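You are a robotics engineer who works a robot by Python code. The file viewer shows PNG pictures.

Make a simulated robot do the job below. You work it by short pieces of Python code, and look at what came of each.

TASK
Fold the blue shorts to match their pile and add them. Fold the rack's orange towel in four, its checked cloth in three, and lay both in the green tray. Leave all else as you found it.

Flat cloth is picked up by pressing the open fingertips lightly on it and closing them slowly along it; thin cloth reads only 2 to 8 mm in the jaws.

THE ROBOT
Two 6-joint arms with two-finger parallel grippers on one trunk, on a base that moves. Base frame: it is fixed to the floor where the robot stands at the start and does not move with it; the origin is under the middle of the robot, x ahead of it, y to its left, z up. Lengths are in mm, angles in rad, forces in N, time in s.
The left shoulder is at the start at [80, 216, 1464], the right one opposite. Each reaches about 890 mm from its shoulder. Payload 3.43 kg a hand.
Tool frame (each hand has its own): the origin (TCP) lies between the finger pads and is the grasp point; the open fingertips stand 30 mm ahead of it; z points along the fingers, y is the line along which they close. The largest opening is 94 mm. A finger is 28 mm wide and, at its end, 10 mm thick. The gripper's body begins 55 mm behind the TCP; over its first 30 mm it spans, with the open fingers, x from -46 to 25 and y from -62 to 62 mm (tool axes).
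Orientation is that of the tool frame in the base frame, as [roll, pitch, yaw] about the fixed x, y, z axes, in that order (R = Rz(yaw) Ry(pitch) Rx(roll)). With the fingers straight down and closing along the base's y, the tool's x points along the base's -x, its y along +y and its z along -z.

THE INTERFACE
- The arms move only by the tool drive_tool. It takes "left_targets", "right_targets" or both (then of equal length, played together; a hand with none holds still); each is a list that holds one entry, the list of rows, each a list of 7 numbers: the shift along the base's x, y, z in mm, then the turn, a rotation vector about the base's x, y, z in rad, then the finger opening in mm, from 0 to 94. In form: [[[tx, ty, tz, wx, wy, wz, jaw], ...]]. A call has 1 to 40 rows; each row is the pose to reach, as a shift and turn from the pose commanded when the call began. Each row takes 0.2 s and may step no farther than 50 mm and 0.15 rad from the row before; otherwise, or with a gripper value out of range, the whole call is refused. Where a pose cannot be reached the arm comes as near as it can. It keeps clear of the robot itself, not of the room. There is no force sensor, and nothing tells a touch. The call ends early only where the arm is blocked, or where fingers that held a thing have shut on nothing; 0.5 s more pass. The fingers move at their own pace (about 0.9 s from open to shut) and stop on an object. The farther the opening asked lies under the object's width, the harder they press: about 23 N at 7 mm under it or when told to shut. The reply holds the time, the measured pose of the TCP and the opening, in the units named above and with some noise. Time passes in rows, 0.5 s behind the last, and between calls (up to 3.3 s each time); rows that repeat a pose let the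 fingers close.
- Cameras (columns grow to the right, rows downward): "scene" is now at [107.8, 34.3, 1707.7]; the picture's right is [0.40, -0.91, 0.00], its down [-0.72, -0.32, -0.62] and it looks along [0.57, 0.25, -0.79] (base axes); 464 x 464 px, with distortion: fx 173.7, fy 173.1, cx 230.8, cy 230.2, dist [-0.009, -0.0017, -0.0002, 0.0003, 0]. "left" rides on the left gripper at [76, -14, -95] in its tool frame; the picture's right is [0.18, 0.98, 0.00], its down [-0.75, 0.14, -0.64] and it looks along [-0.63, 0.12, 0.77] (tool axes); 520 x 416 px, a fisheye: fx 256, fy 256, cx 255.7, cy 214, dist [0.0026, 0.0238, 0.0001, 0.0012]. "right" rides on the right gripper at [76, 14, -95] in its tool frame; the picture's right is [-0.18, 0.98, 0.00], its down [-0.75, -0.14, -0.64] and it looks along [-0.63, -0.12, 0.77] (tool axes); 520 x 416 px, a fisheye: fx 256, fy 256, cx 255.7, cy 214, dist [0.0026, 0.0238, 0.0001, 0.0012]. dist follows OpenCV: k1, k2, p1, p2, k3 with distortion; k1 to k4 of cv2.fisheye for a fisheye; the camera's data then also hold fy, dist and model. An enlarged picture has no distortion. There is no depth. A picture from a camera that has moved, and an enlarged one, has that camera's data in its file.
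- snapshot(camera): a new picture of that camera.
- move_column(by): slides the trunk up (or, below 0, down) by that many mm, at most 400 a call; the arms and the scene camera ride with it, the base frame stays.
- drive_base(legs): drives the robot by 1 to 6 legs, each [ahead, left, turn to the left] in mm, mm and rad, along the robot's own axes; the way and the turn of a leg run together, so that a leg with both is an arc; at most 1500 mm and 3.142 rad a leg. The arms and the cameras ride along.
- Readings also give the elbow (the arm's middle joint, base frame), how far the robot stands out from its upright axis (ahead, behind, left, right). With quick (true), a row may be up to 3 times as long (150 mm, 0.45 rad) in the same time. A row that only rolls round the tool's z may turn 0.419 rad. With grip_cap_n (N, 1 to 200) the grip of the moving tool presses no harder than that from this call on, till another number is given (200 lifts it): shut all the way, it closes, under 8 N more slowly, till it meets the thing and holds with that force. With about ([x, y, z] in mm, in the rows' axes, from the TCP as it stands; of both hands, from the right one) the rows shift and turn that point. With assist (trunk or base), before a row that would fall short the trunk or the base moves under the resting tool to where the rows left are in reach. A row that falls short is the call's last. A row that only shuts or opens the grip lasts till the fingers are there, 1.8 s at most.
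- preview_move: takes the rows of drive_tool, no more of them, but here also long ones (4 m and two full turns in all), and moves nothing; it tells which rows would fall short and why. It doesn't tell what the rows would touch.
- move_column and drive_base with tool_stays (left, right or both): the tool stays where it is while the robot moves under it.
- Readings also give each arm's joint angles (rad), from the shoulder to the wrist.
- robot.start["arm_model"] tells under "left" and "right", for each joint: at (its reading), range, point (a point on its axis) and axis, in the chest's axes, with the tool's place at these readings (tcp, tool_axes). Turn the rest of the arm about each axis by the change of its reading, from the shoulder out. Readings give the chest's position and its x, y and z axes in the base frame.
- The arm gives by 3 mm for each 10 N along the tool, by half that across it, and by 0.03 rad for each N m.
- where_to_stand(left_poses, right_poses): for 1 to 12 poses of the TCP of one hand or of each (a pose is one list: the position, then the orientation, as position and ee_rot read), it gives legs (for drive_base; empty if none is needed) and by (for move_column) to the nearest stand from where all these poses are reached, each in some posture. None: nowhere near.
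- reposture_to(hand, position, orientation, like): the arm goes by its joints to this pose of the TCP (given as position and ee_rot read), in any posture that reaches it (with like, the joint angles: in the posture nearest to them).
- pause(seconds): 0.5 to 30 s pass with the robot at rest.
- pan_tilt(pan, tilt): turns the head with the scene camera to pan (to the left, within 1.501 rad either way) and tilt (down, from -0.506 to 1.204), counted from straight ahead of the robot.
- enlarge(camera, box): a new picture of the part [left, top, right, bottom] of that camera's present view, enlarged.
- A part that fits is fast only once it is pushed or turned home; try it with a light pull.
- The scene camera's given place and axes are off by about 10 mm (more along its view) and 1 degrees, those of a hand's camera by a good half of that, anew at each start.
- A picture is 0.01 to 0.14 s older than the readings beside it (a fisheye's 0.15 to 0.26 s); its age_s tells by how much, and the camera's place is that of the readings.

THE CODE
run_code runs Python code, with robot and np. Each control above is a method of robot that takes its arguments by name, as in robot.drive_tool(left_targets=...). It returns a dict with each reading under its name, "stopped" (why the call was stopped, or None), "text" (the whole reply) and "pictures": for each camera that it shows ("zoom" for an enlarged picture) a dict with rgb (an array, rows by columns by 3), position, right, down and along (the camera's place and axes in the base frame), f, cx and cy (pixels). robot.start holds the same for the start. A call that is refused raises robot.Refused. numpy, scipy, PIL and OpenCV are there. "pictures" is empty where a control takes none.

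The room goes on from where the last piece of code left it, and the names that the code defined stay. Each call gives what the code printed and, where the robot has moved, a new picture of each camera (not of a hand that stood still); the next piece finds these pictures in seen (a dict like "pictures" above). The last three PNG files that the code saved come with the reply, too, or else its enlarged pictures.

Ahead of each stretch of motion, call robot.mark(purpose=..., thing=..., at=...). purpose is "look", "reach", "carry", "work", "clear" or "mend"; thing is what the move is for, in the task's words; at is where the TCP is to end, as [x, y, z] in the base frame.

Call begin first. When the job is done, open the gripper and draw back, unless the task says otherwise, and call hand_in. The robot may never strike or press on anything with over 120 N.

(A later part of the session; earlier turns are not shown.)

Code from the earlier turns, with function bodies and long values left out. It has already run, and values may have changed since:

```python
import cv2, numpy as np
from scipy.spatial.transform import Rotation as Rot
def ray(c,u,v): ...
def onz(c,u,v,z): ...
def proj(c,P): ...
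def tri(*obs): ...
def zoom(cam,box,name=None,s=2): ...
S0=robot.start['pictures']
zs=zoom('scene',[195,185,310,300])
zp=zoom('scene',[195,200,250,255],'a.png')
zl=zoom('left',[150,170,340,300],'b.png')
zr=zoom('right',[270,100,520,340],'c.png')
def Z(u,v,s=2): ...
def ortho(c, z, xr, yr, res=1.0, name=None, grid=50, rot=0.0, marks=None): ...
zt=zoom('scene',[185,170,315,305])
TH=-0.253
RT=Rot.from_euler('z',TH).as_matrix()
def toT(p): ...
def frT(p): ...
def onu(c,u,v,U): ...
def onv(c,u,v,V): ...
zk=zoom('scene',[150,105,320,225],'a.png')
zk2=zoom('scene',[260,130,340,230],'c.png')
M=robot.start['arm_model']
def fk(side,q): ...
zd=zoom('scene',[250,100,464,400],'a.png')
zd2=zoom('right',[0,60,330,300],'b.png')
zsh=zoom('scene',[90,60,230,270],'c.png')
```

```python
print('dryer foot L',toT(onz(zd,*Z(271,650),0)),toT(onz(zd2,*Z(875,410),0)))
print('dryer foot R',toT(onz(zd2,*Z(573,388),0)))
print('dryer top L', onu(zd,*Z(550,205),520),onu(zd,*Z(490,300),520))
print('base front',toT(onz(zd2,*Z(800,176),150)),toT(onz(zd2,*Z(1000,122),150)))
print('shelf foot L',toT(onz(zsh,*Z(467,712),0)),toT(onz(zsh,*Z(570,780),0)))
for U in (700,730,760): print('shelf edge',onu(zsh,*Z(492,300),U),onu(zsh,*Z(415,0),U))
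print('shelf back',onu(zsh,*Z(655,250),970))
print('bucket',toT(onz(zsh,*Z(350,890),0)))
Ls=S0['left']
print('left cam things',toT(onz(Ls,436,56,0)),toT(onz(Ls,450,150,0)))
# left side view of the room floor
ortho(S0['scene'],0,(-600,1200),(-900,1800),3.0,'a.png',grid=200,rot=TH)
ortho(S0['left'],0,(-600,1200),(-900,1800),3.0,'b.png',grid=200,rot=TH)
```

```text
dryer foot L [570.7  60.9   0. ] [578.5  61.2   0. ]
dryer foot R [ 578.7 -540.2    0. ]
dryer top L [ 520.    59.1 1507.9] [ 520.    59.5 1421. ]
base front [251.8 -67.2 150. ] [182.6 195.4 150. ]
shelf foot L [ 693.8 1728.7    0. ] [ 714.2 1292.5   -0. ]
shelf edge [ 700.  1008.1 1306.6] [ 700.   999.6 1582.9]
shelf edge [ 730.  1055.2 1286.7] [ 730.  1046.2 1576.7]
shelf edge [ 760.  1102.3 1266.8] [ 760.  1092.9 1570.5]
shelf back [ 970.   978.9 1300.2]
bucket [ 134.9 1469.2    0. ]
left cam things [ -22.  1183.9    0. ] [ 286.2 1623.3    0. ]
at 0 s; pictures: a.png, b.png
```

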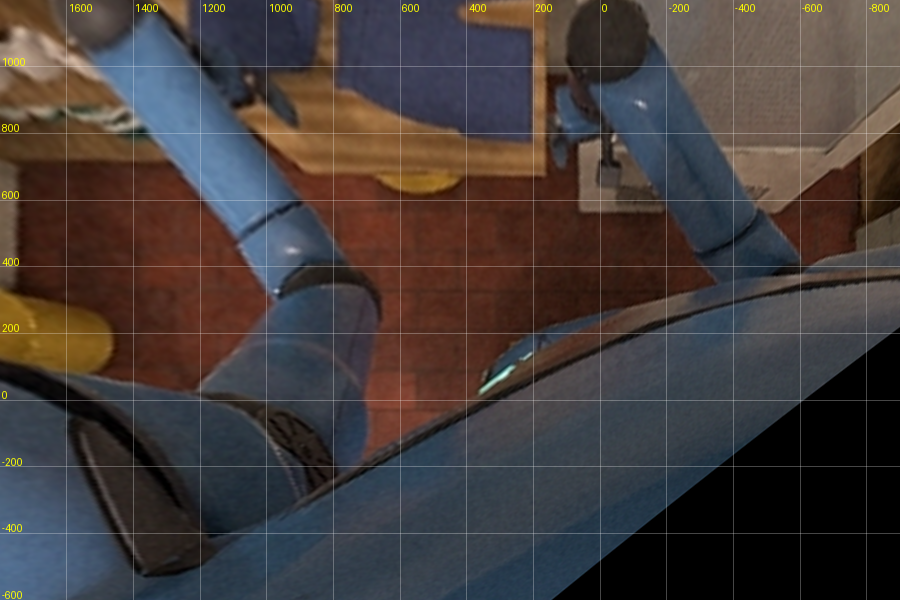

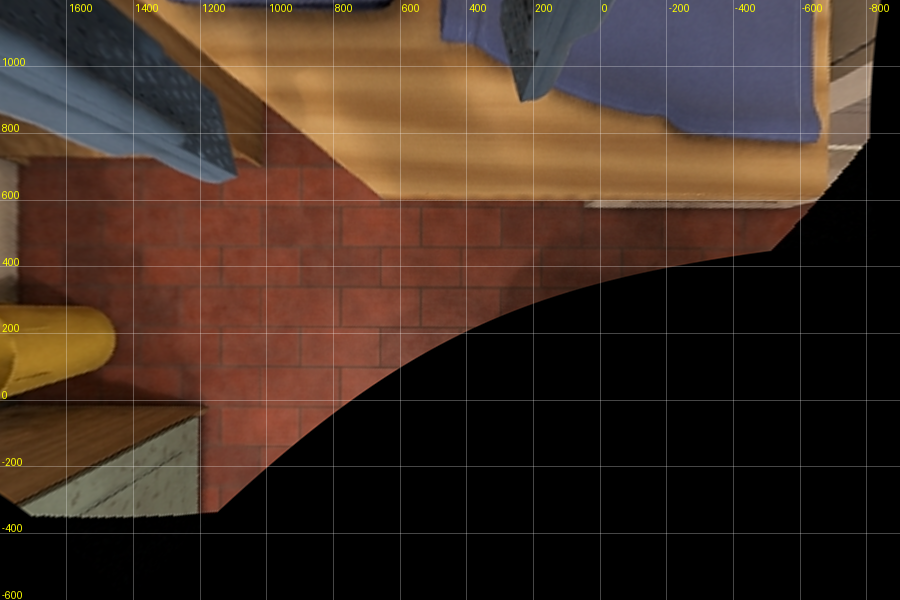

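```python
from scipy.optimize import least_squares
from scipy.spatial.transform import Slerp
from scipy.interpolate import PchipInterpolator
R0=np.diag([-1.,1,-1])
def ori(yaw=0,tilt=0,lean=0):
    return (Rot.from_euler('x',lean,degrees=True)*Rot.from_euler('y',-tilt,degrees=True)*Rot.from_euler('z',yaw,degrees=True)).as_matrix()@R0
IDX=[0,1,3,4,5,6]
def ik(side,p,R,stand,q0=None):
    # p,R in table frame; stand=(u,v,heading_in_T,chest_z)
    Rc=Rot.from_euler('z',stand[2]).as_matrix();c=np.array([stand[0],stand[1],stand[3]])
    pc=Rc.T@(np.array(p,float)-c);Rr=Rc.T@R
    rg=np.array(M[side]['range'])[IDX]
    def f(x):
        q=np.zeros(7);q[IDX]=x;a,B,_=fk(side,q)
        return np.r_[a-pc,200*Rot.from_matrix(B@Rr.T).as_rotvec()]
    x0=np.clip(np.array(q0 if q0 is not None else [0,0.3,0,1.4,0,-1.6,0],float)[IDX],rg[:,0]+1e-3,rg[:,1]-1e-3)
    s=least_squares(f,x0,bounds=(rg[:,0],rg[:,1]),xtol=1e-5,ftol=1e-5,max_nfev=60)
    q=np.zeros(7);q[IDX]=s.x
    pts=fk(side,q)[2]@Rc.T+c
    return q,float(np.linalg.norm(s.fun)),pts
def seg(a,b,r,n=8): return [(np.array(a)+(np.array(b)-np.array(a))*t,r) for t in np.linspace(0,1,n)]
def spheres(side,p,R,pts,jaw=10):
    S=[('upper',)+s for s in seg(pts[1],pts[3],58,6)]+[('fore',)+s for s in seg(pts[3],pts[5],46,9)]
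    S+=[('wrist',pts[5],52)]+[('wrist',p+R@[0,0,z],40) for z in (-170,-135)]
    for x in (-34,13):
        for y in (-50,-25,0,25,50): S.append(('body',p+R@[x,y,-68],14))
    for x in (-26,10):
        for y in (-34,0,34): S.append(('body',p+R@[x,y,-100],22))
    S.append(('cam',p+R@[78,-14 if side=='left' else 14,-98],22));S.append(('cam',p+R@[52,0,-110],18))
    return S
OBS={'dryer':([540,-560,0],[980,62,1520]),'table':([412,110,740],[980,900,770]),'wall':([972,-900,0],[1100,1800,2500]),
 'crank':([785,188,900],[900,215,940]),'crankarm':([865,188,900],[900,215,1030]),'gear':([880,160,950],[980,250,1070]),
 'rail1':([572,265,1303],[590,900,1320]),'rail2':([706,265,1303],[724,900,1320]),'armR':([560,255,1300],[970,277,1324]),'armL':([560,889,1300],[970,911,1324]),
 'towel':([562,625,1055],[600,885,1320]),'check':([698,332,1078],[730,580,1320]),'shelf':([695,975,0],[980,1750,2000]),'tray':([780,503,770],[975,885,835])}
def boxd(c,b):
    d=np.maximum(np.maximum(np.array(b[0])-c,c-np.array(b[1])),0);return np.linalg.norm(d)
def check(PL,PR,stand,q=None,skip=(),verbose=True):
    q=dict(q or {'left':None,'right':None});worst={};out=[]
    n=len(PL or PR)
    for i in range(n):
        SS={}
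        for side,P in (('left',PL),('right',PR)):
            if not P: continue
            p,R=np.array(P[i][0],float),P[i][1]
            qq,e,pts=ik(side,p,R,stand,q[side]);q[side]=qq
            if e>2: print('  IK',side,i,round(e,1),qq.round(2))
            SS[side]=spheres(side,p,R,pts)
            if verbose and (n<8 or i in (0,n-1)): print(' ',side,i,qq.round(2),'elbow',pts[3].round())
            for nm,c,r in SS[side]:
                for k,b in OBS.items():
                    if k in skip: continue
                    d=boxd(c,b)-r
                    if d<worst.get((side,k),(45,))[0]: worst[(side,k)]=(round(d),nm,i)
        if len(SS)==2:
            for a in SS['left']:
                for b in SS['right']:
                    d=np.linalg.norm(a[1]-b[1])-a[2]-b[2]
                    if d<worst.get(('L','R'),(60,))[0]: worst[('L','R')]=(round(d),a[0]+'-'+b[0],i)
    print('  near:',worst);return q
for st in [(60,300,0,1330),(100,300,0,1330),(100,300,0,1380)]:
    print(st)
    check([([590,440,800],ori(-90)),([490,440,850],ori(-90)),([560,440,880],ori(-90)),([660,440,805],ori(-90))],
          [([500,155,800],ori(-90)),([390,155,870],ori(-90)),([560,155,950],ori(-90)),([750,155,805],ori(-90))],st)
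    print(' step2')
    check([([575,265,800],ori(0,25)),([750,665,985],ori(-90,75,-10)),([590,665,825],ori(-90,55,-10))],[([715,265,800],ori(0,0)),([750,525,985],ori(-90,75)),([590,525,825],ori(-90,55))],st)
```

```text
(60, 300, 0, 1330)
  left 0 [-0.17  0.28  0.    1.44  0.   -1.73 -1.4 ] elbow [275. 493. 993.]
  right 0 [-0.19  0.03  0.    1.76 -0.   -1.8   1.76] elbow [188.  94. 969.]
  left 1 [-0.21  0.04  0.    1.92  0.   -1.96 -1.36] elbow [189. 505. 969.]
  IK right 1 3.2 [-0.28 -0.23  0.    2.25 -0.   -2.01  1.85]
  right 1 [-0.28 -0.23  0.    2.25 -0.   -2.01  1.85] elbow [ 97.  72. 969.]
  left 2 [-0.18  0.24  0.    1.76  0.   -2.   -1.39] elbow [260. 494. 987.]
  IK right 2 38.1 [-0.17  0.23  0.    1.94 -0.   -2.01  1.74]
  right 2 [-0.17  0.23  0.    1.94 -0.   -2.01  1.74] elbow [256. 104. 985.]
  left 3 [-0.14  0.5   0.    1.12  0.   -1.62 -1.43] elbow [ 344.  486. 1030.]
  IK right 3 6.6 [-0.12  0.99  0.    0.22 -0.   -1.18  1.69]
  right 3 [-0.12  0.99  0.    0.22 -0.   -1.18  1.69] elbow [ 460.  121. 1161.]
  near: {('right', 'dryer'): (22, 'fore', 3), ('left', 'check'): (26, 'wrist', 3), ('right', 'crank'): (1, 'body', 3)}
 step2
  left 0 [-0.62  0.2   0.    1.49 -0.26 -1.34  0.64] elbow [229. 452. 983.]
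  right 0 [-0.3   0.97  0.    0.22 -0.   -1.19  0.3 ] elbow [ 446.  180. 1157.]
  left 1 [ 0.37  0.25  0.    1.59  0.68 -0.67 -2.07] elbow [257. 561. 988.]
  IK right 1 3.7 [-0.82  0.81  0.    0.67 -1.28 -0.81  3.  ]
  right 1 [-0.82  0.81  0.    0.67 -1.28 -0.81  3.  ] elbow [ 337.  294. 1107.]
  left 2 [ 0.54 -0.07  0.    1.68  0.71 -0.89 -2.27] elbow [149. 521. 966.]
  right 2 [-1.    0.54  0.    0.84 -0.96 -1.    2.96] elbow [ 258.  268. 1039.]
  near: {('right', 'crank'): (25, 'body', 0), ('L', 'R'): (-2, 'body-cam', 1), ('left', 'towel'): (-32, 'wrist', 1), ('right', 'check'): (13, 'body', 1), ('left', 'table'): (37, 'body', 2), ('right', 'table'): (39, 'body', 2)}
(100, 300, 0, 1330)
  left 0 [-0.18  0.17  0.    1.59  0.   -1.77 -1.39] elbow [277. 498. 979.]
  right 0 [-0.22 -0.07  0.    1.88 -0.   -1.81  1.79] elbow [190.  87. 966.]
  left 1 [-0.24 -0.07  0.    2.04  0.   -1.97 -1.33] elbow [192. 513. 966.]
  right 1 [-0.32 -0.33  0.    2.33 -0.   -2.    1.9 ] elbow [102.  58. 975.]
  IK left 2 4.9 [-0.2   0.13  0.    1.9   0.   -2.01 -1.37]
  left 2 [-0.2   0.13  0.    1.9   0.   -2.01 -1.37] elbow [261. 499. 975.]
  IK right 2 44.0 [-0.18  0.1   0.    2.09 -0.   -2.01  1.75]
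  right 2 [-0.18  0.1   0.    2.09 -0.   -2.01  1.75] elbow [253.  98. 974.]
  left 3 [-0.16  0.37  0.    1.33  0.   -1.7  -1.41] elbow [ 344.  490. 1006.]
  right 3 [-0.12  0.7   0.    0.77 -0.   -1.47  1.69] elbow [ 440.  117. 1077.]
  near: {('right', 'dryer'): (22, 'fore', 3), ('left', 'check'): (26, 'wrist', 3), ('right', 'crank'): (1, 'body', 3)}
 step2
  left 0 [-0.68  0.11  0.    1.61 -0.27 -1.38  0.69] elbow [240. 466. 974.]
  right 0 [-0.33  0.66  0.    0.83 -0.   -1.49  0.33] elbow [ 418.  165. 1066.]
  left 1 [ 0.4   0.15  0.    1.73  0.69 -0.72 -2.07] elbow [263. 551. 977.]
  right 1 [-0.87  0.69  0.    0.88 -1.23 -0.9   2.92] elbow [ 347.  282. 1074.]
  left 2 [ 0.61 -0.16  0.    1.77  0.76 -0.94 -2.34] elbow [161. 503. 967.]
  right 2 [-1.07  0.46  0.    0.98 -0.95 -1.08  2.95] elbow [ 273.  254. 1021.]
  near: {('right', 'crank'): (25, 'body', 0), ('L', 'R'): (-4, 'wrist-fore', 0), ('left', 'towel'): (-32, 'wrist', 1), ('right', 'check'): (13, 'body', 1), ('left', 'table'): (37, 'body', 2), ('right', 'table'): (39, 'body', 2)}
(100, 300, 0, 1380)
  left 0 [-0.18  0.17  0.    1.44  0.   -1.61 -1.39] elbow [ 277.  498. 1029.]
  right 0 [-0.22 -0.08  0.    1.73 -0.   -1.65  1.79] elbow [ 188.   86. 1016.]
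  left 1 [-0.24 -0.1   0.    1.91  0.   -1.81 -1.33] elbow [ 182.  515. 1016.]
  right 1 [-0.32 -0.36  0.    2.2  -0.   -1.83  1.9 ] elbow [  90.   54. 1028.]
  left 2 [-0.2   0.1   0.    1.78  0.   -1.88 -1.37] elbow [ 252.  501. 1023.]
  IK right 2 16.4 [-0.18  0.12  0.    1.96 -0.   -2.01  1.75]
  right 2 [-0.18  0.12  0.    1.96 -0.   -2.01  1.75] elbow [ 258.   99. 1025.]
  left 3 [-0.16  0.38  0.    1.15  0.   -1.54 -1.41] elbow [ 348.  489. 1058.]
  right 3 [-0.12  0.87  0.    0.28 -0.   -1.15  1.69] elbow [ 478.  121. 1175.]
  near: {('right', 'dryer'): (22, 'fore', 3), ('left', 'check'): (26, 'wrist', 3), ('right', 'crank'): (1, 'body', 3)}
 step2
  left 0 [-0.68  0.12  0.    1.44 -0.29 -1.23  0.73] elbow [ 242.  465. 1025.]
  right 0 [-0.33  0.76  0.    0.48 -0.   -1.24  0.33] elbow [ 442.  173. 1144.]
  left 1 [ 0.4   0.13  0.    1.59  0.83 -0.6  -2.25] elbow [ 258.  549. 1026.]
  IK right 1 12.6 [-0.86  0.69  0.    0.77 -1.26 -0.84  3.  ]
  right 1 [-0.86  0.69  0.    0.77 -1.26 -0.84  3.  ] elbow [ 348.  280. 1123.]
  left 2 [ 0.61 -0.14  0.    1.59  0.85 -0.83 -2.48] elbow [ 168.  507. 1016.]
  IK right 2 15.1 [-1.05  0.48  0.    0.82 -0.95 -0.97  3.  ]
  right 2 [-1.05  0.48  0.    0.82 -0.95 -0.97  3.  ] elbow [ 280.  258. 1076.]
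  near: {('right', 'crank'): (25, 'body', 0), ('L', 'R'): (-2, 'body-cam', 1), ('left', 'towel'): (-32, 'wrist', 1), ('right', 'check'): (13, 'body', 1), ('left', 'table'): (37, 'body', 2), ('right', 'table'): (39, 'body', 2)}
at 0 s; pictures: none, as the robot has not moved
```

```python
print('door',onv(zd2,*Z(420,448),-540),onv(zd,*Z(490,300),60),onv(zd,*Z(400,440),60))
CMD={};LAST={}
def meas(r,side):
    return RT.T@np.array(r[side+'_position']),RT.T@Rot.from_euler('xyz',r[side+'_ee_rot']).as_matrix()
def sync(r,sides=('left','right')):
    for s in sides:
        p,R=meas(r,s);CMD[s]=[p,R,CMD[s][2] if s in CMD else r[s+'_width']]
def stand(r=None):
    r=r or LAST['r'];c=RT.T@np.array(r['chest position']);return (c[0],c[1],r['robot x, y, heading'][2]-TH,c[2])
def qnow(): return {s:LAST['r'][s+'_joint angles'] for s in ('left','right')}
def show(r):
    LAST['r']=r
    for s in ('left','right'):
        p,R=meas(r,s)
        print(s,p.round(1),'err',(p-CMD[s][0]).round(1),'rot err',Rot.from_matrix(R@CMD[s][1].T).as_rotvec().round(3),'w',r[s+'_width'])
    print('t',r['time'],'stand',np.round(stand(r),3),'stopped',r['stopped'])
    extra=[l for l in r['text'].split('\n') if not l.startswith(('time','left_','right_','trunk travel','robot x','stands','chest','head'))]
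    if extra: print(extra)
def path(side,keys,n,ease=True):
    # keys: (t in 0..1, p, R, jaw) after the present commanded pose; smooth through them
    K=[(0,)+tuple(CMD[side])]+list(keys)
    for i in range(1,len(K)): K[i]=tuple(K[i-1][j] if K[i][j] is None else K[i][j] for j in range(4))
    t=np.array([k[0] for k in K],float);t/=t[-1]
    s=np.arange(1,n+1)/n
    if ease: s=0.6*s+0.4*(0.5-0.5*np.cos(np.pi*s))
    s=np.clip(s,0,1)
    P=PchipInterpolator(t,np.array([k[1] for k in K],float))(s)
    Rs=Slerp(t,Rot.from_matrix([k[2] for k in K]))(s).as_matrix()
    J=np.interp(s,t,[k[3] for k in K])
    return [(P[i],Rs[i],J[i]) for i in range(n)]
def rows(side,P):
    p0,Rz,_=CMD[side]
    return [[*map(float,RT@(np.array(p)-p0)),*map(float,RT@Rot.from_matrix(R@Rz.T).as_rotvec()),float(np.clip(j,0,94))] for p,R,j in P]
def steps(side,P):
    Q=[CMD[side]]+list(P)
    return max(np.linalg.norm(np.array(a[0])-b[0]) for a,b in zip(Q,Q[1:])),max(Rot.from_matrix(a[1]@b[1].T).magnitude() for a,b in zip(Q,Q[1:]))
def plan(L=None,R=None,n=None,vmax=45,ease=True):
    for m in ([n] if n else range(2,80)):
        PL=path('left',L,m,ease) if L else None;PR=path('right',R,m,ease) if R else None
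        st=[steps(s,P) for s,P in (('left',PL),('right',PR)) if P]
        if n or all(a<=vmax and b<=0.147 for a,b in st): return PL,PR
def args(PL,PR):
    a={}
    if PL:a['left_targets']=[rows('left',PL)]
    if PR:a['right_targets']=[rows('right',PR)]
    return a
def go(PL,PR,**kw):
    r=robot.drive_tool(**args(PL,PR),**kw)
    for s,P in (('left',PL),('right',PR)):
        if P: CMD[s]=[np.array(P[-1][0],float),P[-1][1],P[-1][2]]
    show(r);return r
def prev(PL,PR,skip=()):
    print('rows',len(PL or PR),[np.round(steps(s,P),2) for s,P in (('left',PL),('right',PR)) if P])
    check(PL,PR,stand(),qnow(),skip=skip)
    print(robot.preview_move(**args(PL,PR))['text'][:600])
def mark(purpose,thing,pT): robot.mark(purpose=purpose,thing=thing,at=[float(round(x)) for x in frT(pT)])
LAST['r']=robot.start;sync(robot.start)
Rb=RT.T
PL,PR=plan([(1,Rb@[480,140,975],Rb@ori(-90),40)],[(1,Rb@[385,-145,965],Rb@ori(-90),40)])
prev(PL,PR)
```

```text
door [ 560.4 -540.   423.9] [ 218.1   60.  1625.1] [  49.2   60.  1762.5]
rows 14 [array([20.48,  0.14]), array([8.  , 0.14])]
  left 0 [ 0.32  0.32  0.    1.59 -0.   -1.91 -0.39] elbow [ 151.  310. 1132.]
  right 0 [-0.46 -0.    0.    2.01  0.   -2.01  0.54] elbow [ 159. -165. 1101.]
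  left 13 [-0.19  0.16  0.    1.74  0.   -1.9  -1.38] elbow [ 118.  235. 1112.]
  right 13 [-0.23 -0.1   0.    2.01 -0.   -1.91  1.8 ] elbow [ 133. -188. 1100.]
  near: {}
every row is in reach
at 0 s; pictures: scene
```

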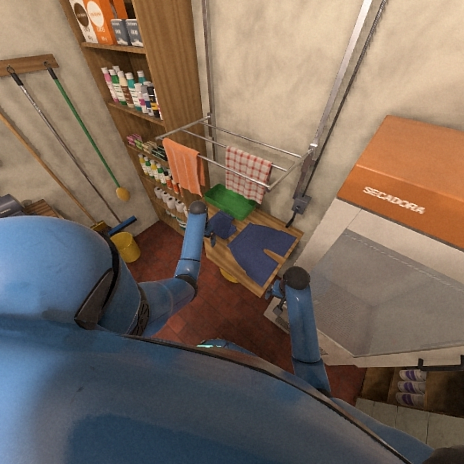

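```python
mark('reach','blue shorts',[580,440,870])
go(PL,PR)
r=robot.drive_base(legs=[[137,286,TH]]);sync(r);show(r)
r=robot.move_column(by=-100);sync(r);show(r)
r=robot.pan_tilt(pan=0.1,tilt=1.0);show(r)
```

```text
left [430.2 255.8 974.9] err [ 0.5  0.1 -0.1] rot err [-0.004 -0.001 -0.002] w 39.2
right [408.8 -44.4 965. ] err [-0.2 -0.4  0. ] rot err [-0.002 -0.001 -0.004] w 39.2
t 3.5 stand [2.1500e-01 3.6600e-01 2.5200e-01 1.4637e+03] stopped None
["left joints allow a turn about the tool's z of: [1.571, -4.363]", "right joints allow a turn about the tool's z of: [1.047, -4.712]"]
left [578.2 441.3 974.4] err [0. 0. 0.] rot err [0. 0. 0.] w 39.2
right [484.4 156.1 965. ] err [0. 0. 0.] rot err [0. 0. 0.] w 39.2
t 6.2 stand [9.95830e+01 2.99976e+02 2.00000e-03 1.46370e+03] stopped None
left [577.7 440.  875.5] err [0. 0. 0.] rot err [0. 0. 0.] w 39.2
right [483.7 154.8 865.9] err [0. 0. 0.] rot err [0. 0. 0.] w 39.2
t 7.9 stand [9.82160e+01 2.98073e+02 2.00000e-03 1.36380e+03] stopped None
left [577.6 440.  875.1] err [-0.2 -0.1 -0.4] rot err [0. 0. 0.] w 39.2
right [483.6 154.8 865.4] err [-0.2 -0.1 -0.5] rot err [-0.002  0.001 -0.   ] w 39.2
t 9.2 stand [9.82410e+01 2.97977e+02 2.00000e-03 1.36370e+03] stopped None
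at 9 s; pictures: scene, right, left
```

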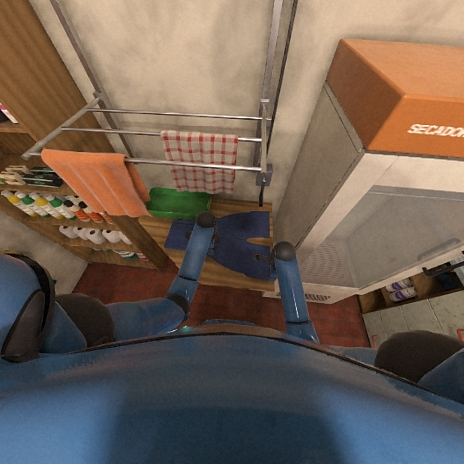

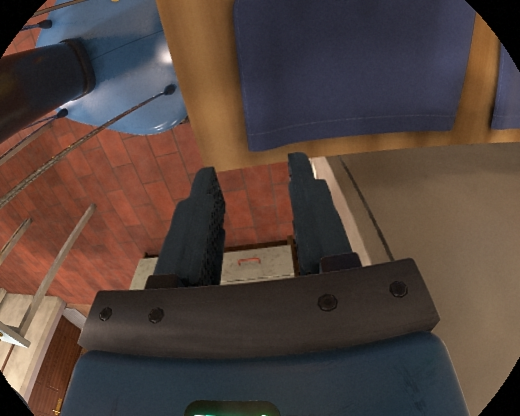

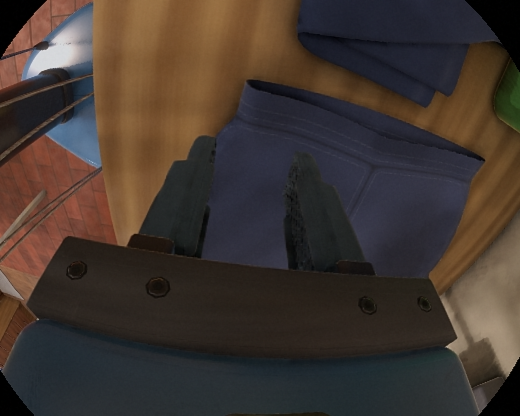

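```python
S1=dict(seen)
z1l=zoom('left',[215,0,505,200],'a.png')
z1r=zoom('right',[170,40,350,190],'b.png')
z1s=zoom('scene',[135,150,295,300],'c.png')
```

```text
at 9 s; pictures: a.png, b.png, c.png
```

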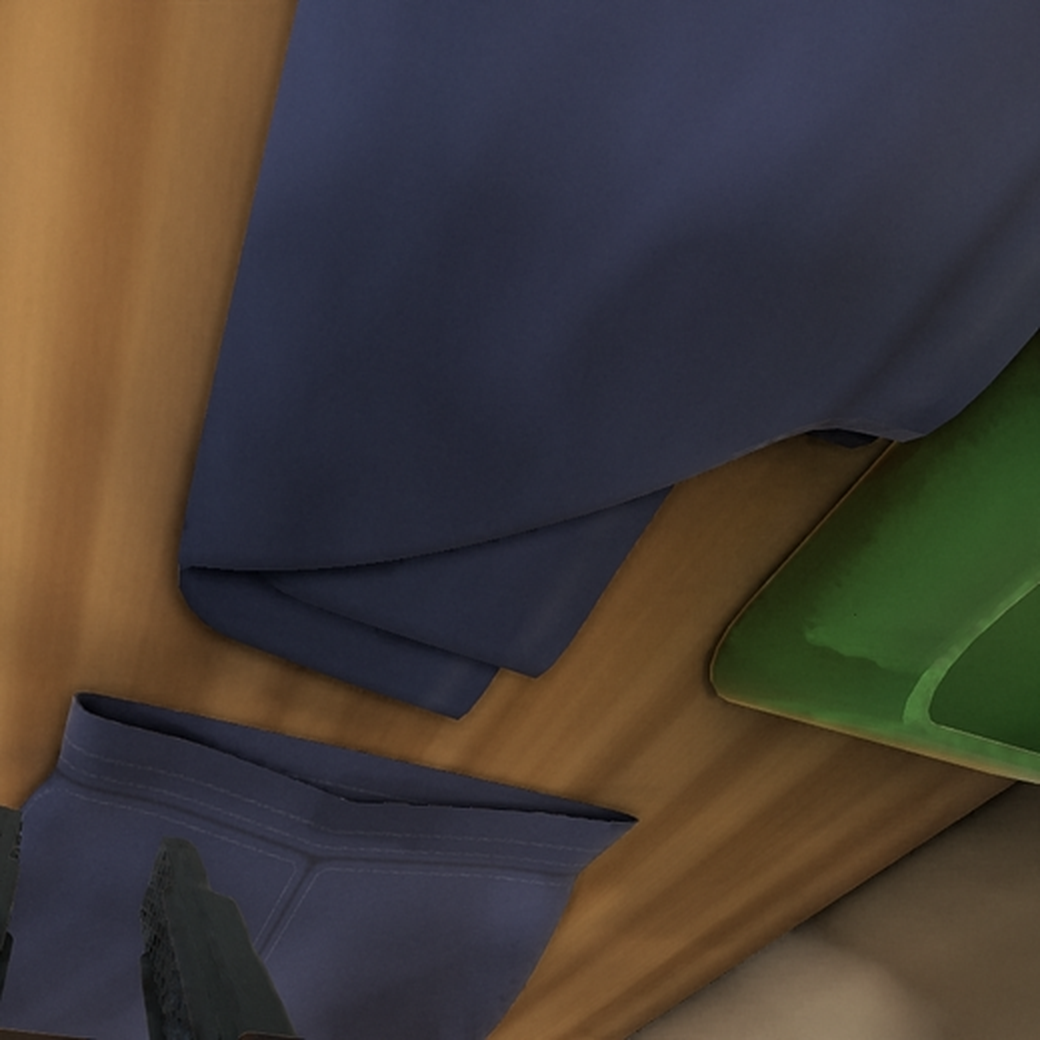

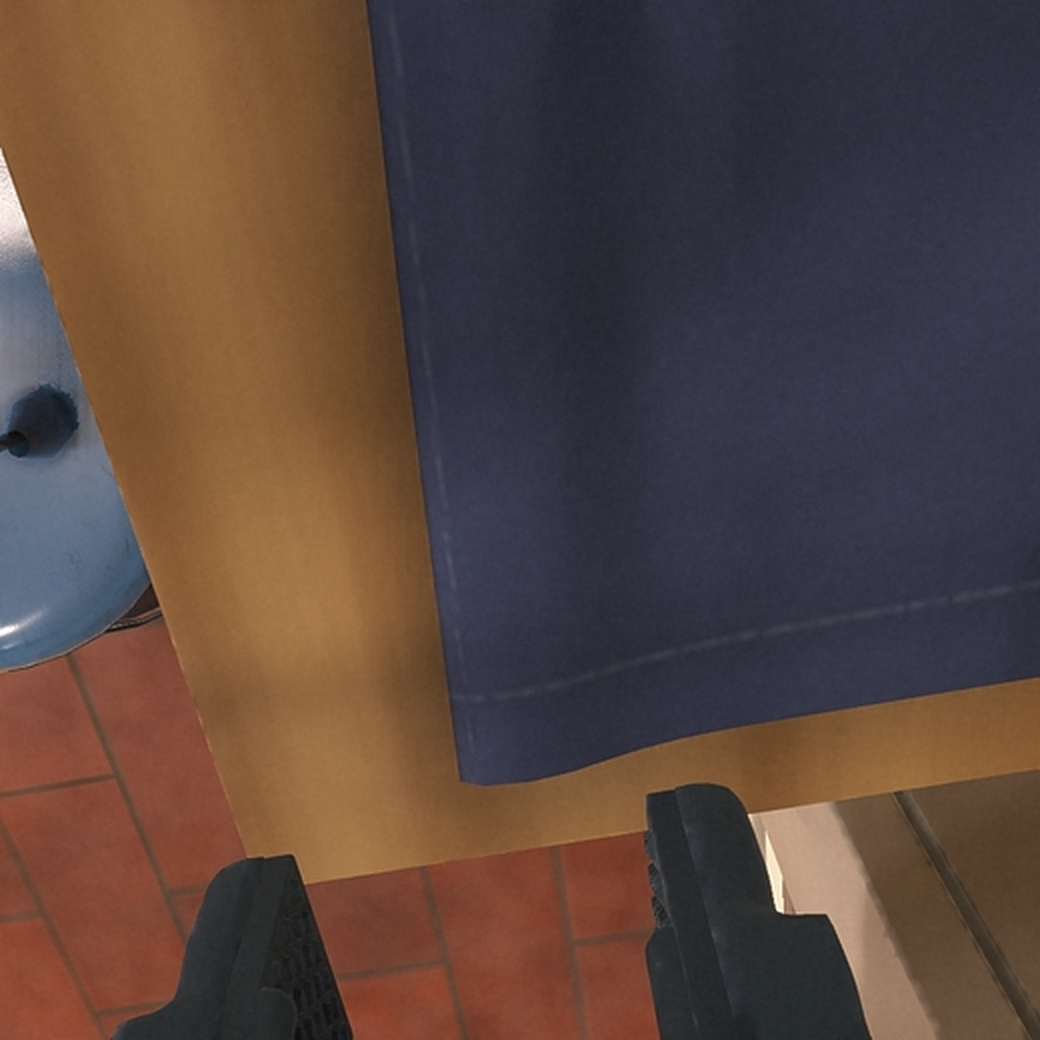

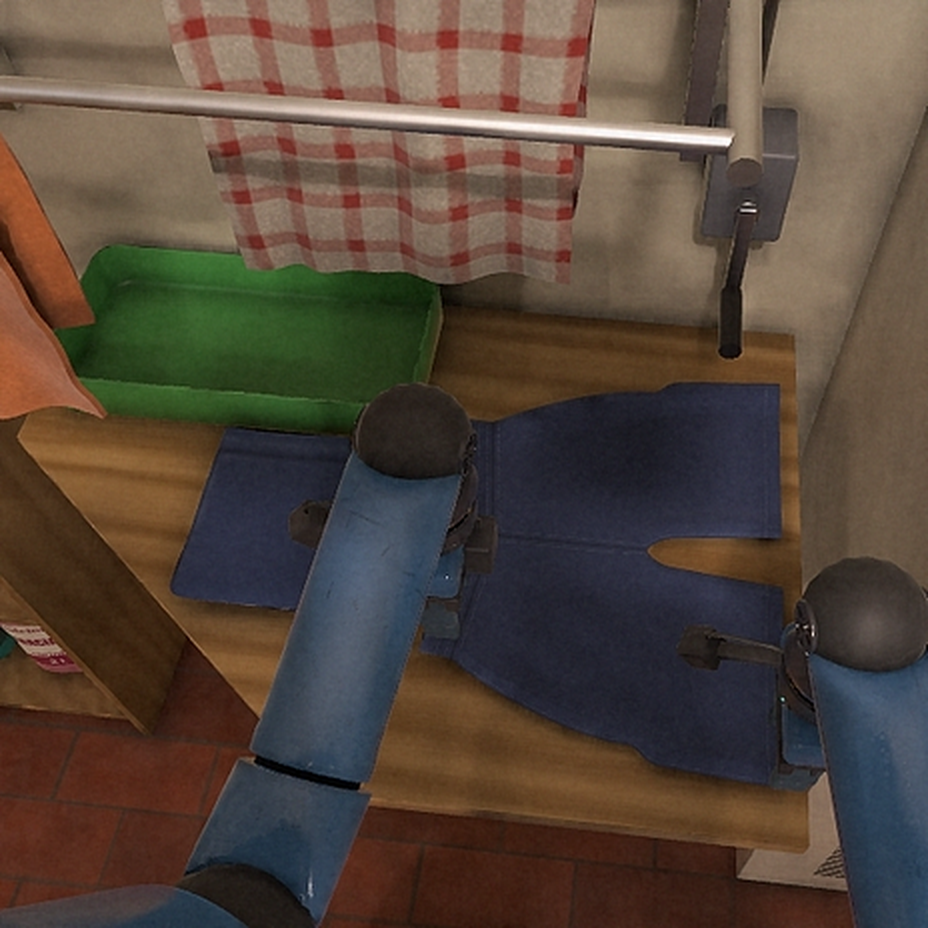

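```python
def triT(*o):
    p,e=tri(*o);return toT(p),e
print('waist near',triT((zl,*Z(292,218)),(z1l,*Z(76,694))),triT((zp,*Z(532,772)),(z1s,*Z(421,651))))
print('waist far',triT((zp,*Z(922,374)),(z1l,*Z(638,821))))
print('pile hem low',triT((zl,*Z(226,580)),(z1l,*Z(459,719))))
print('pile hem up',triT((zp,*Z(704,455)),(z1l,*Z(538,679))))
print('pile near R',triT((zl,*Z(394,365)),(z1l,*Z(181,567))))
print('pile waist R',triT((zp,*Z(655,303)),(z1l,*Z(905,441))))
print('pile near L',triT((zl,*Z(915,547)),(z1s,*Z(170,592))))
print('pile far L',triT((zp,*Z(432,168)),(z1s,*Z(226,429))))
print('hem near',triT((zr,*Z(126,363)),(z1r,*Z(461,782))),triT((S0['left'],20,62),(z1r,*Z(461,782))))
print('hem far',triT((zs,410,212),(z1s,*Z(779,383))))
print('crotch',triT((zs,275,260),(z1s,*Z(648,551))))
print('table far R',triT((zs,440,191),(z1s,*Z(794,335))))
print('table near R',triT((zs,264,453),(z1s,*Z(806,851))))
print('crank tip',triT((zk2,*Z(340,897)),(z1s,*Z(730,352))),'elbow',triT((zk2,*Z(392,828)),(z1s,*Z(733,292))),'axle',triT((zk2,*Z(437,725)),(z1s,*Z(747,210))))
print('rack end',triT((zk2,*Z(168,566)),(z1s,*Z(744,172))))
print('towel corner',triT((zk,*Z(283,640)),(z1s,*Z(107,416))),'back',triT((zk,*Z(300,578)),(z1s,*Z(95,323))))
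print('chk R',triT((zk,*Z(602,680)),(z1s,*Z(569,284))),'L',triT((zk,*Z(415,592)),(z1s,*Z(246,267))))
ortho(S1['left'],772,(480,900),(330,720),0.45,'a.png',grid=25,rot=TH)
ortho(S1['right'],772,(380,760),(60,400),0.45,'b.png',grid=25,rot=TH)
```

```text
waist near (array([565.2, 470.2, 758. ]), [7.3, 7.3]) (array([565.8, 467.4, 752.8]), [0.2, 0.2])
waist far (array([836.7, 471.3, 756.4]), [10.4, 10.4])
pile hem low (array([735. , 493.8, 754.6]), [6.4, 6.4])
pile hem up (array([743.6, 516.4, 752.6]), [8.3, 8.3])
pile near R (array([592.5, 515.8, 776.6]), [8.2, 8.2])
pile waist R (array([784.5, 582.1, 770.4]), [10.6, 10.6])
pile near L (array([588. , 699.5, 782.1]), [0.4, 0.4])
pile far L (array([803.3, 721.7, 738.1]), [0.3, 0.3])
hem near (array([475.5, 140.4, 770.5]), [0.7, 0.7]) (array([471.6, 138.2, 773.9]), [5.2, 5.2])
hem far (array([918.7, 135.8, 746.4]), [1.0, 1.0])
crotch (array([698.3, 266.4, 740.1]), [0.7, 0.7])
table far R (array([1001.9,  115. ,  735.2]), [0.1, 0.1])
table near R (array([431.4, 117.3, 725. ]), [0.6, 0.6])
crank tip (array([832.2, 208.8, 890.4]), [0.3, 0.3]) elbow (array([901.2, 207.6, 898.6]), [0.7, 0.7]) axle (array([913.1, 208.6, 987.4]), [0.2, 0.2])
rack end (array([ 563.2,  261.3, 1310.6]), [0.4, 0.4])
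towel corner (array([ 573.3,  641.8, 1071.3]), [1.4, 1.4]) back (array([ 599. ,  633.3, 1135.5]), [0.2, 0.2])
chk R (array([ 706.8,  348.7, 1088.5]), [0.9, 0.9]) L (array([ 719.5,  588.9, 1067.6]), [1.5, 1.5])
at 9 s; pictures: a.png, b.png
```

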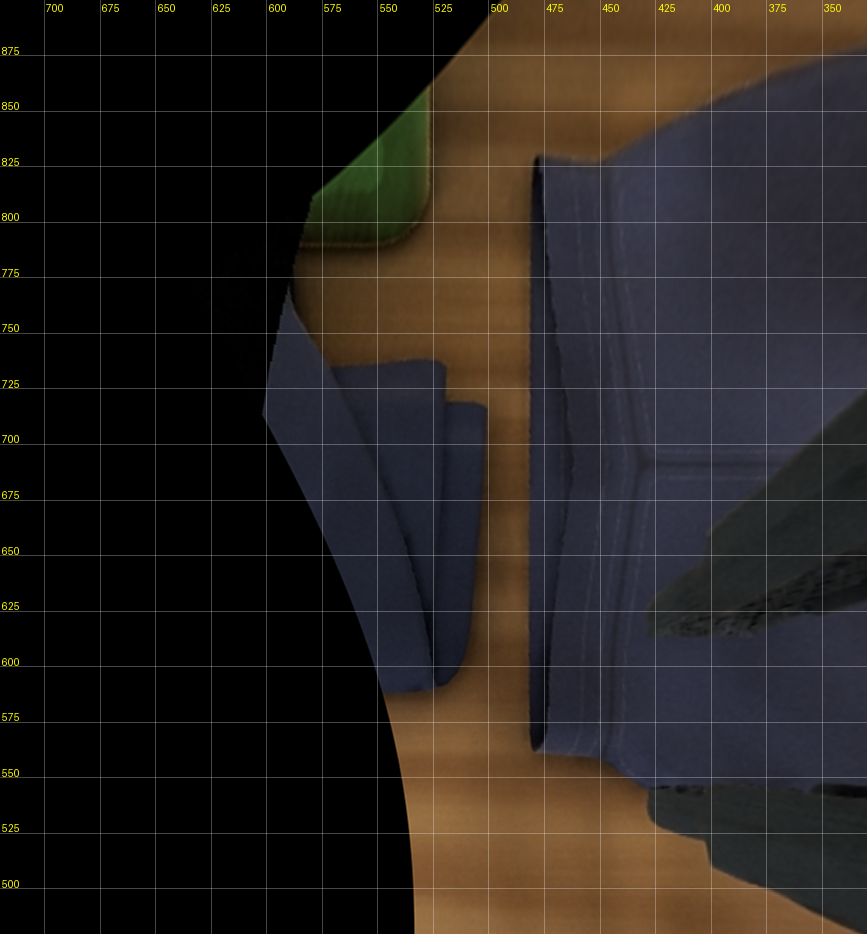

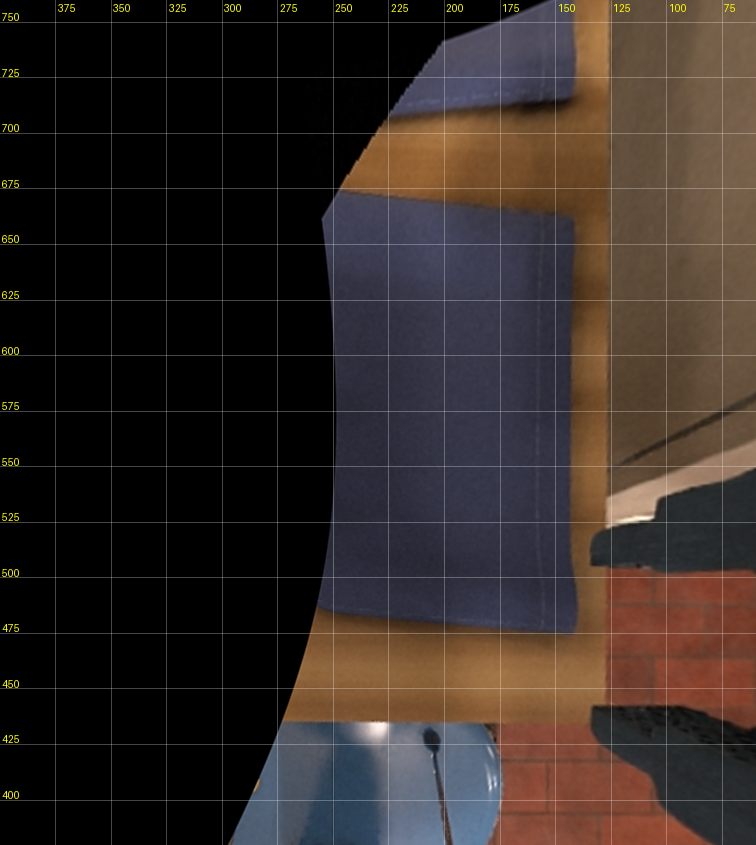

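```python
def corr(c,d):
    A=np.stack([c['right'],c['down'],c['along']],1)
    U,_,Vt=np.linalg.svd(A);A=U@Vt
    B=A@Rot.from_rotvec(d[3:6]).as_matrix()
    e=dict(c);e['position']=np.array(c['position'])+A@d[:3];e['right'],e['down'],e['along']=B.T;return e
OB=[] # (type,cam,u,v,name,sigma px)
def ob(t,c,name,u,v,s=2,sig=1.0):
    if s!=1:u,v=Z(u,v,s)
    OB.append((t,c,u,v,name,sig))
for n,p in dict(wn=(532,772),wf=(922,374),hl=(715,503),hu=(704,455),pnr=(490,652),pwr=(655,303),pwl=(432,168),seam=(833,636)).items(): ob('scene',zp,n,*p,sig=2)
for n,p in dict(hn=(271,411),hf=(410,212),cr=(275,260),tfr=(440,191),tnr=(264,453),tnl=(48,291),hni=(338,316),hfi=(356,291)).items(): ob('scene',zs,n,*p,s=1,sig=1.2)
for n,p in dict(ct=(340,897),re=(168,566)).items(): ob('scene',zk2,n,*p,sig=1.5)
for n,p in dict(tc=(283,640),tb=(300,578),cR=(602,680)).items(): ob('scene',zk,n,*p)
for n,p in dict(wn=(292,218),pnr=(394,365),pnl=(915,547),hl=(226,580),seam=(45,458)).items(): ob('left',zl,n,*p,sig=2)
for n,p in dict(wn=(550,510),pnr=(594,547),pnl=(836,560),pwl=(640,697),tnr=(104,280),hn=(126,363),cr=(208,602),tnl=(781,330),hni=(68,577),hfi=(52,618),tfl=(851,672)).items(): ob('right',zr,n,*p,sig=1.5)
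for n,p in dict(wn=(76,694),wf=(638,821),hl=(459,719),hu=(538,679),pnr=(181,567),pwr=(905,441),seam=(310,862)).items(): ob('left',z1l,n,*p,sig=1.5)
ob('right',z1r,'hn',461,782,sig=3)
ob('right',S1['right'],'hni',456,129,s=1,sig=0.7);ob('right',S1['right'],'hfi',492,128,s=1,sig=0.7)
ob('left',S0['left'],'tnl',272,110,s=1,sig=1);ob('left',S0['left'],'hn',20,62,s=1,sig=1)
for n,p in dict(wn=(421,651),pnl=(170,592),pwl=(226,429),hf=(779,383),cr=(648,551),tfr=(794,335),tnr=(807,848),ct=(730,352),re=(744,172),tc=(107,416),tb=(95,323),cR=(569,284),hni=(782,588),hfi=(780,538),tfl=(17,437)).items(): ob('scene',z1s,n,*p)
ONT=dict(tfr=(0,.3),tnr=(0,.3),tnl=(0,.3),tfl=(0,.3),wn=(4,3),wf=(4,3),hn=(4,3),hf=(4,3),cr=(4,3),hni=(4,3),hfi=(4,3),seam=(5,3))
KNOWN={}
def BA(ztprior=None,verbose=True):
    names=sorted({o[4] for o in OB});ix={n:i for i,n in enumerate(names)}
    P0=np.array([KNOWN[n][0] if n in KNOWN else tri(*[(o[1],o[2],o[3]) for o in OB if o[4]==n])[0] for n in names])
    T=['scene','left','right'];sc=np.array([[8,8,12,.015,.015,.015],[4,4,6,.009,.009,.009],[4,4,6,.009,.009,.009]])
    rays=[]
    for t,c,u,v,n,sg in OB:
        o,d=ray(c,u,v);A=np.stack([c['right'],c['down'],c['along']],1);U,_,Vt=np.linalg.svd(A);A=U@Vt
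        dc=A.T@d;e1=np.cross(dc,[0,1,0]);e1/=np.linalg.norm(e1);e2=np.cross(dc,e1)
        rays.append((T.index(t),o,A,np.array([e1,e2]),np.hypot(sg/c['f'],0.0012),ix[n]))
    def f(x):
        D=x[:18].reshape(3,6)*sc;zt_=x[18];P=x[19:].reshape(-1,3);R=Rot.from_rotvec(D[:,3:]).as_matrix();res=[]
        for t,o,A,E,s,i in rays:
            q=R[t].T@(A.T@(P[i]-o)-D[t,:3]);res+=list(E@q/np.linalg.norm(q)/s)
        res+=list(x[:18])
        for n,(h,s) in ONT.items():
            if n in ix: res.append((P[ix[n],2]-zt_-h)/s)
        for n,(p,s) in KNOWN.items(): res+=list((P[ix[n]]-p)/s)
        if ztprior: res.append((zt_-ztprior[0])/ztprior[1])
        return np.array(res)
    s=least_squares(f,np.r_[np.zeros(18),765,P0.ravel()],loss='soft_l1',f_scale=2)
    global DC,PT
    DC=dict(zip(T,s.x[:18].reshape(3,6)*sc));PT={n:toT(s.x[19:].reshape(-1,3)[i]) for n,i in ix.items()}
    C=np.linalg.inv(s.jac.T@s.jac)
    print('zt',s.x[18].round(1),'+-',np.sqrt(C[18,18]).round(1),'cost',round(s.cost,1),len(s.fun)-len(s.x))
    for t in T: print(t,DC[t][:3].round(1),np.degrees(DC[t][3:]).round(2))
    if verbose:
        for n in names: print(n,PT[n],np.sqrt(np.diag(C)[19+3*ix[n]:22+3*ix[n]]).round(1))
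    for k,o in enumerate(OB):
        e=np.hypot(*s.fun[2*k:2*k+2])
        if e>3: print('outlier',o[0],o[4],k,round(e,1))
BA()
```

```text
zt 762.4 +- 4.5 cost 17.2 70
scene [ -2.1   0.9 -11.4] [ 0.74 -0.03 -0.43]
left [1.9 4.2 8. ] [-0.22  0.23 -0.06]
right [ 0.9 -2.6  1.7] [-0.46  0.2  -0.18]
cR [ 705.1  352.  1106.2] [8.3 2.6 8.7]
cr [696.9 269.  765.1] [3.1 1.9 5.2]
ct [831.  213.2 912.6] [ 9.6  3.4 11.1]
hf [922.4 141.1 766.8] [4.7 3.2 5.3]
hfi [726.3 140.5 764.8] [2.9 2.  4.8]
hl [712.4 493.4 781.1] [4.4 2.  6.2]
hn [477.  141.1 770.3] [1.3 1.2 4.3]
hni [671.  141.8 767.6] [2.4 1.9 4.8]
hu [728.3 510.8 783.2] [5.6 2.3 7.4]
pnl [595.7 707.8 779.7] [5.6 4.6 7.7]
pnr [593.6 514.4 783.4] [2.2 1.7 5.2]
pwl [785.8 711.3 781.8] [7.8 4.8 8.9]
pwr [785.2 580.8 779.6] [9.7 3.4 9.7]
re [ 562.5  264.1 1323.3] [4.  3.  5.2]
seam [696.2 421.2 767.2] [2.8 1.9 4.8]
tb [ 589.1  630.1 1157.9] [13.1  8.1 12.7]
tc [ 563.4  636.7 1096.7] [12.2  8.2 13.9]
tfl [764.4 934.9 762.4] [5.7 5.2 4.5]
tfr [1000.3  121.4  762.4] [4.7 3.4 4.5]
tnl [429.1 521.4 762.4] [1.8 2.  4.5]
tnr [430.9 120.5 762.4] [1.7 1.6 4.5]
wf [835.1 471.5 767.8] [4.6 2.7 5.1]
wn [567.5 470.7 768.3] [1.6 1.4 4.7]
at 9 s; pictures: none, as the robot has not moved
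```

```python
mark('reach','blue shorts',[598,452,812])
PL,PR=plan([(1,[598,452,812],ori(-90),39)],[(1,[509,158,812],ori(-90),39)],vmax=22)
r=go(PL,PR)
```

```text
left [597.7 451.8 811.4] err [-0.3 -0.2 -0.6] rot err [-0.003  0.002  0.003] w 39.2
right [508.6 157.6 810.5] err [-0.4 -0.4 -1.5] rot err [-0.002  0.002  0.001] w 39.2
t 10.3 stand [9.88220e+01 2.98127e+02 2.00000e-03 1.36370e+03] stopped None
["left joints allow a turn about the tool's z of: [1.571, -4.363]", "right joints allow a turn about the tool's z of: [1.222, -4.712]"]
at 10 s; pictures: scene, right, left
```

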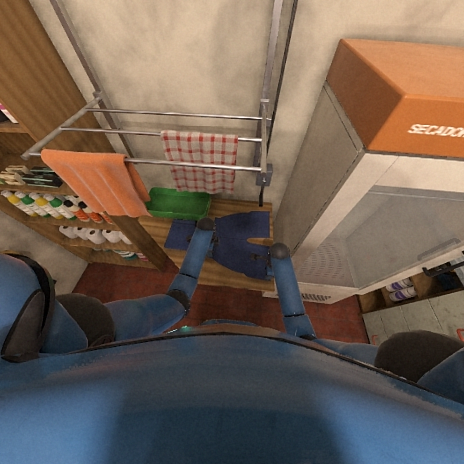

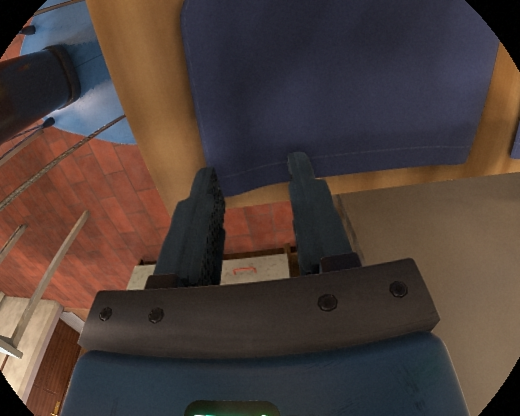

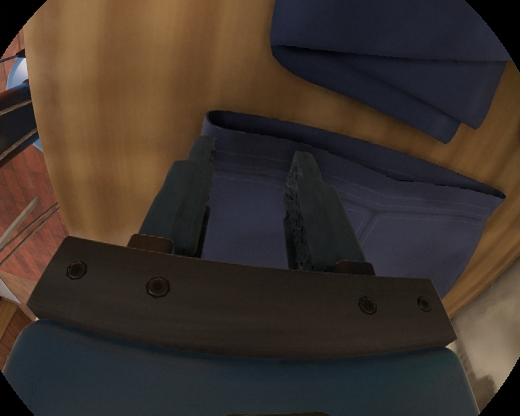

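```python
S2=dict(seen)
def gray(I): 
    g=np.array(I).astype(np.float32).mean(2);return g
def orthoarr(c,z,xr,yr,res=1.0): return np.array(ortho(c,z,xr,yr,res,None,grid=0,rot=TH))
for side,xr,yr in (('left',(445,555),(440,505)),('right',(436,474),(165,225))):
    a,b=corr(S1[side],DC[side]),corr(S2[side],DC[side]);out=[]
    for z in range(750,782,2):
        A=cv2.GaussianBlur(gray(orthoarr(a,z,xr,yr,.5)),(0,0),1.5);B=cv2.GaussianBlur(gray(orthoarr(b,z,xr,yr,.5)),(0,0),1.5)
        A=A-cv2.GaussianBlur(A,(0,0),12);B=B-cv2.GaussianBlur(B,(0,0),12)
        out.append((z,round(float(np.corrcoef(A.ravel(),B.ravel())[0,1]),3)))
    print(side,out)
# near table edge seen by each hand camera at two heights
def edge_u(c,z,vs,ur):
    A=orthoarr(c,z,ur,vs,.25).astype(float);g=(A[...,1]/(A[...,0]+1)).mean(1);g=cv2.GaussianBlur(g[:,None],(0,0),2)[:,0]
    return ur[1]-.25*(np.argmax(np.abs(np.diff(g)))+.5)
for z in (755,760,765,770,775):
    print(z,[edge_u(corr(S[s],DC[s]),z,vs,(410,450)) for s,vs in (('left',(400,430)),('right',(140,165))) for S in (S1,S2)],edge_u(corr(S0['left'],DC['left']),z,(430,480),(410,450)))
z2l=zoom('left',[180,20,520,240],'a.png')
```

```text
left [(750, 0.821), (752, 0.777), (754, 0.737), (756, 0.699), (758, 0.657), (760, 0.622), (762, 0.594), (764, 0.57), (766, 0.537), (768, 0.093), (770, 0.0), (772, -0.032), (774, -0.036), (776, -0.034), (778, -0.031), (780, -0.024)]
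right [(750, 0.956), (752, 0.954), (754, 0.945), (756, 0.928), (758, 0.895), (760, 0.81), (762, 0.582), (764, 0.486), (766, 0.451), (768, 0.422), (770, 0.394), (772, 0.34), (774, 0.258), (776, 0.179), (778, 0.122), (780, 0.087)]
755 [np.float64(428.625), np.float64(433.125), np.float64(431.375), np.float64(432.875)] 429.125
760 [np.float64(431.875), np.float64(438.375), np.float64(432.875), np.float64(435.875)] 427.875
765 [np.float64(435.125), np.float64(443.375), np.float64(434.625), np.float64(439.125)] 426.875
770 [np.float64(438.375), np.float64(448.625), np.float64(436.125), np.float64(442.125)] 425.625
775 [np.float64(441.625), np.float64(435.125), np.float64(437.875), np.float64(445.125)] 424.375
at 10 s; pictures: a.png
```

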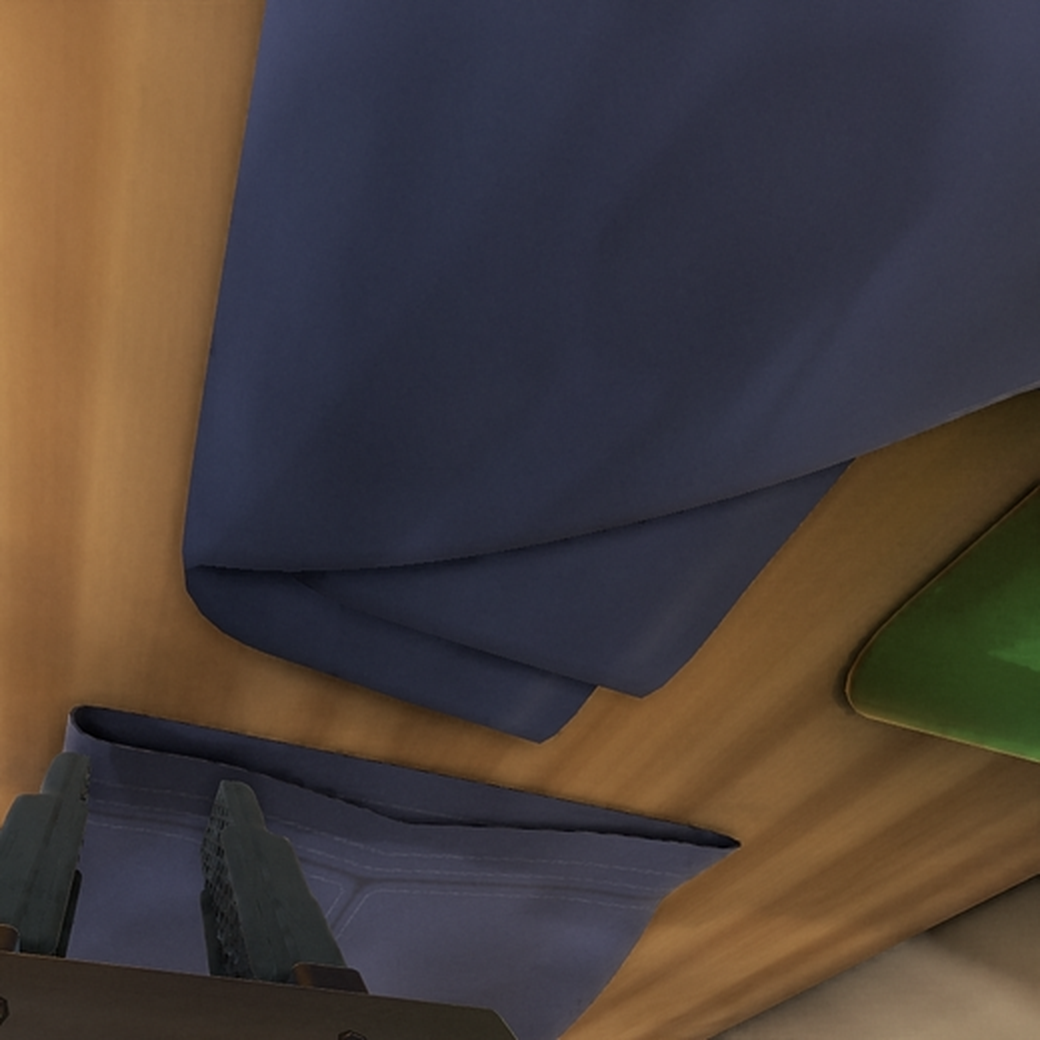

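```python
for side,xr,yr in (('left',(445,545),(440,505)),('left',(480,570),(490,540)),('right',(440,468),(165,225))):
    a,b=corr(S1[side],DC[side]),corr(S2[side],DC[side]);out=[]
    for z in range(732,762,2):
        A=cv2.GaussianBlur(gray(orthoarr(a,z,xr,yr,.5)),(0,0),1.5);B=cv2.GaussianBlur(gray(orthoarr(b,z,xr,yr,.5)),(0,0),1.5)
        A=A-cv2.GaussianBlur(A,(0,0),12);B=B-cv2.GaussianBlur(B,(0,0),12)
        out.append((z,round(float(np.corrcoef(A.ravel(),B.ravel())[0,1]),3)))
    print(side,out)
for n,p in dict(wn=(74,707),wf=(740,845),hl=(541,742),hu=(643,697),pnr=(186,567),seam=(360,881)).items(): ob('left',z2l,n,*p,sig=1.5)
ob('right',S2['right'],'hni',465,163,s=1,sig=0.7);ob('right',S2['right'],'hfi',511,157,s=1,sig=0.7)
BA()
zoom('left',[170,110,340,220],'a.png');z2r=zoom('right',[170,110,340,220],'b.png')
```

```text
left [(732, 0.692), (734, 0.739), (736, 0.791), (738, 0.83), (740, 0.867), (742, 0.897), (744, 0.911), (746, 0.905), (748, 0.878), (750, 0.836), (752, 0.793), (754, 0.752), (756, 0.71), (758, 0.662), (760, 0.619)]
left [(732, 0.369), (734, 0.362), (736, 0.355), (738, 0.346), (740, 0.337), (742, 0.328), (744, 0.317), (746, 0.306), (748, 0.295), (750, 0.282), (752, 0.27), (754, 0.26), (756, 0.247), (758, 0.235), (760, 0.224)]
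right [(732, 0.822), (734, 0.841), (736, 0.86), (738, 0.879), (740, 0.898), (742, 0.915), (744, 0.93), (746, 0.947), (748, 0.955), (750, 0.957), (752, 0.954), (754, 0.948), (756, 0.938), (758, 0.919), (760, 0.889)]
zt 756.9 +- 4.2 cost 31.1 86
scene [ -4.9   1.6 -14.3] [ 0.73  0.11 -0.45]
left [2.1 3.9 8.6] [ 0.05  0.46 -0.17]
right [ 2.4 -2.8 -0.5] [-0.29 -0.24 -0.37]
cR [ 707.7  353.5 1103.1] [8.3 2.7 8.7]
cr [699.1 269.1 759.9] [3.1 2.  5. ]
ct [833.9 212.9 909. ] [ 9.6  3.4 11.2]
hf [926.7 139.8 761.3] [4.6 3.2 5.1]
hfi [730.8 140.1 759. ] [2.6 2.  4.4]
hl [716.8 495.4 773.4] [3.8 2.  5.5]
hn [476.7 140.7 766.8] [1.2 1.3 4.3]
hni [672.1 140.3 761.8] [2.2 1.8 4.4]
hu [733.4 513.2 775.3] [4.6 2.3 6. ]
pnl [597.8 713.3 772. ] [5.6 4.5 7.6]
pnr [594.9 516.1 777.8] [1.8 1.6 4.8]
pwl [790.9 716.4 773.4] [7.8 4.8 8.9]
pwr [787.  582.6 777.4] [9.7 3.5 9.7]
re [ 563.5  265.3 1322.4] [4.  3.1 5.3]
seam [699.4 422.4 760.7] [2.4 2.  4.5]
tb [ 592.5  635.8 1153. ] [13.2  8.1 12.8]
tc [ 566.3  642.3 1091.2] [12.3  8.1 14. ]
tfl [766.7 939.4 756.9] [5.7 5.1 4.3]
tfr [1005.4  119.8  756.9] [4.5 3.4 4.3]
tnl [428.5 522.8 756.9] [1.8 1.9 4.3]
tnr [430.8 119.9 756.9] [1.7 1.6 4.3]
wf [839.6 473.2 762.7] [4.3 2.7 4.8]
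wn [568.8 472.4 762.1] [1.4 1.4 4.4]
outlier right hni 45 4.6
at 10 s; pictures: a.png, b.png
```

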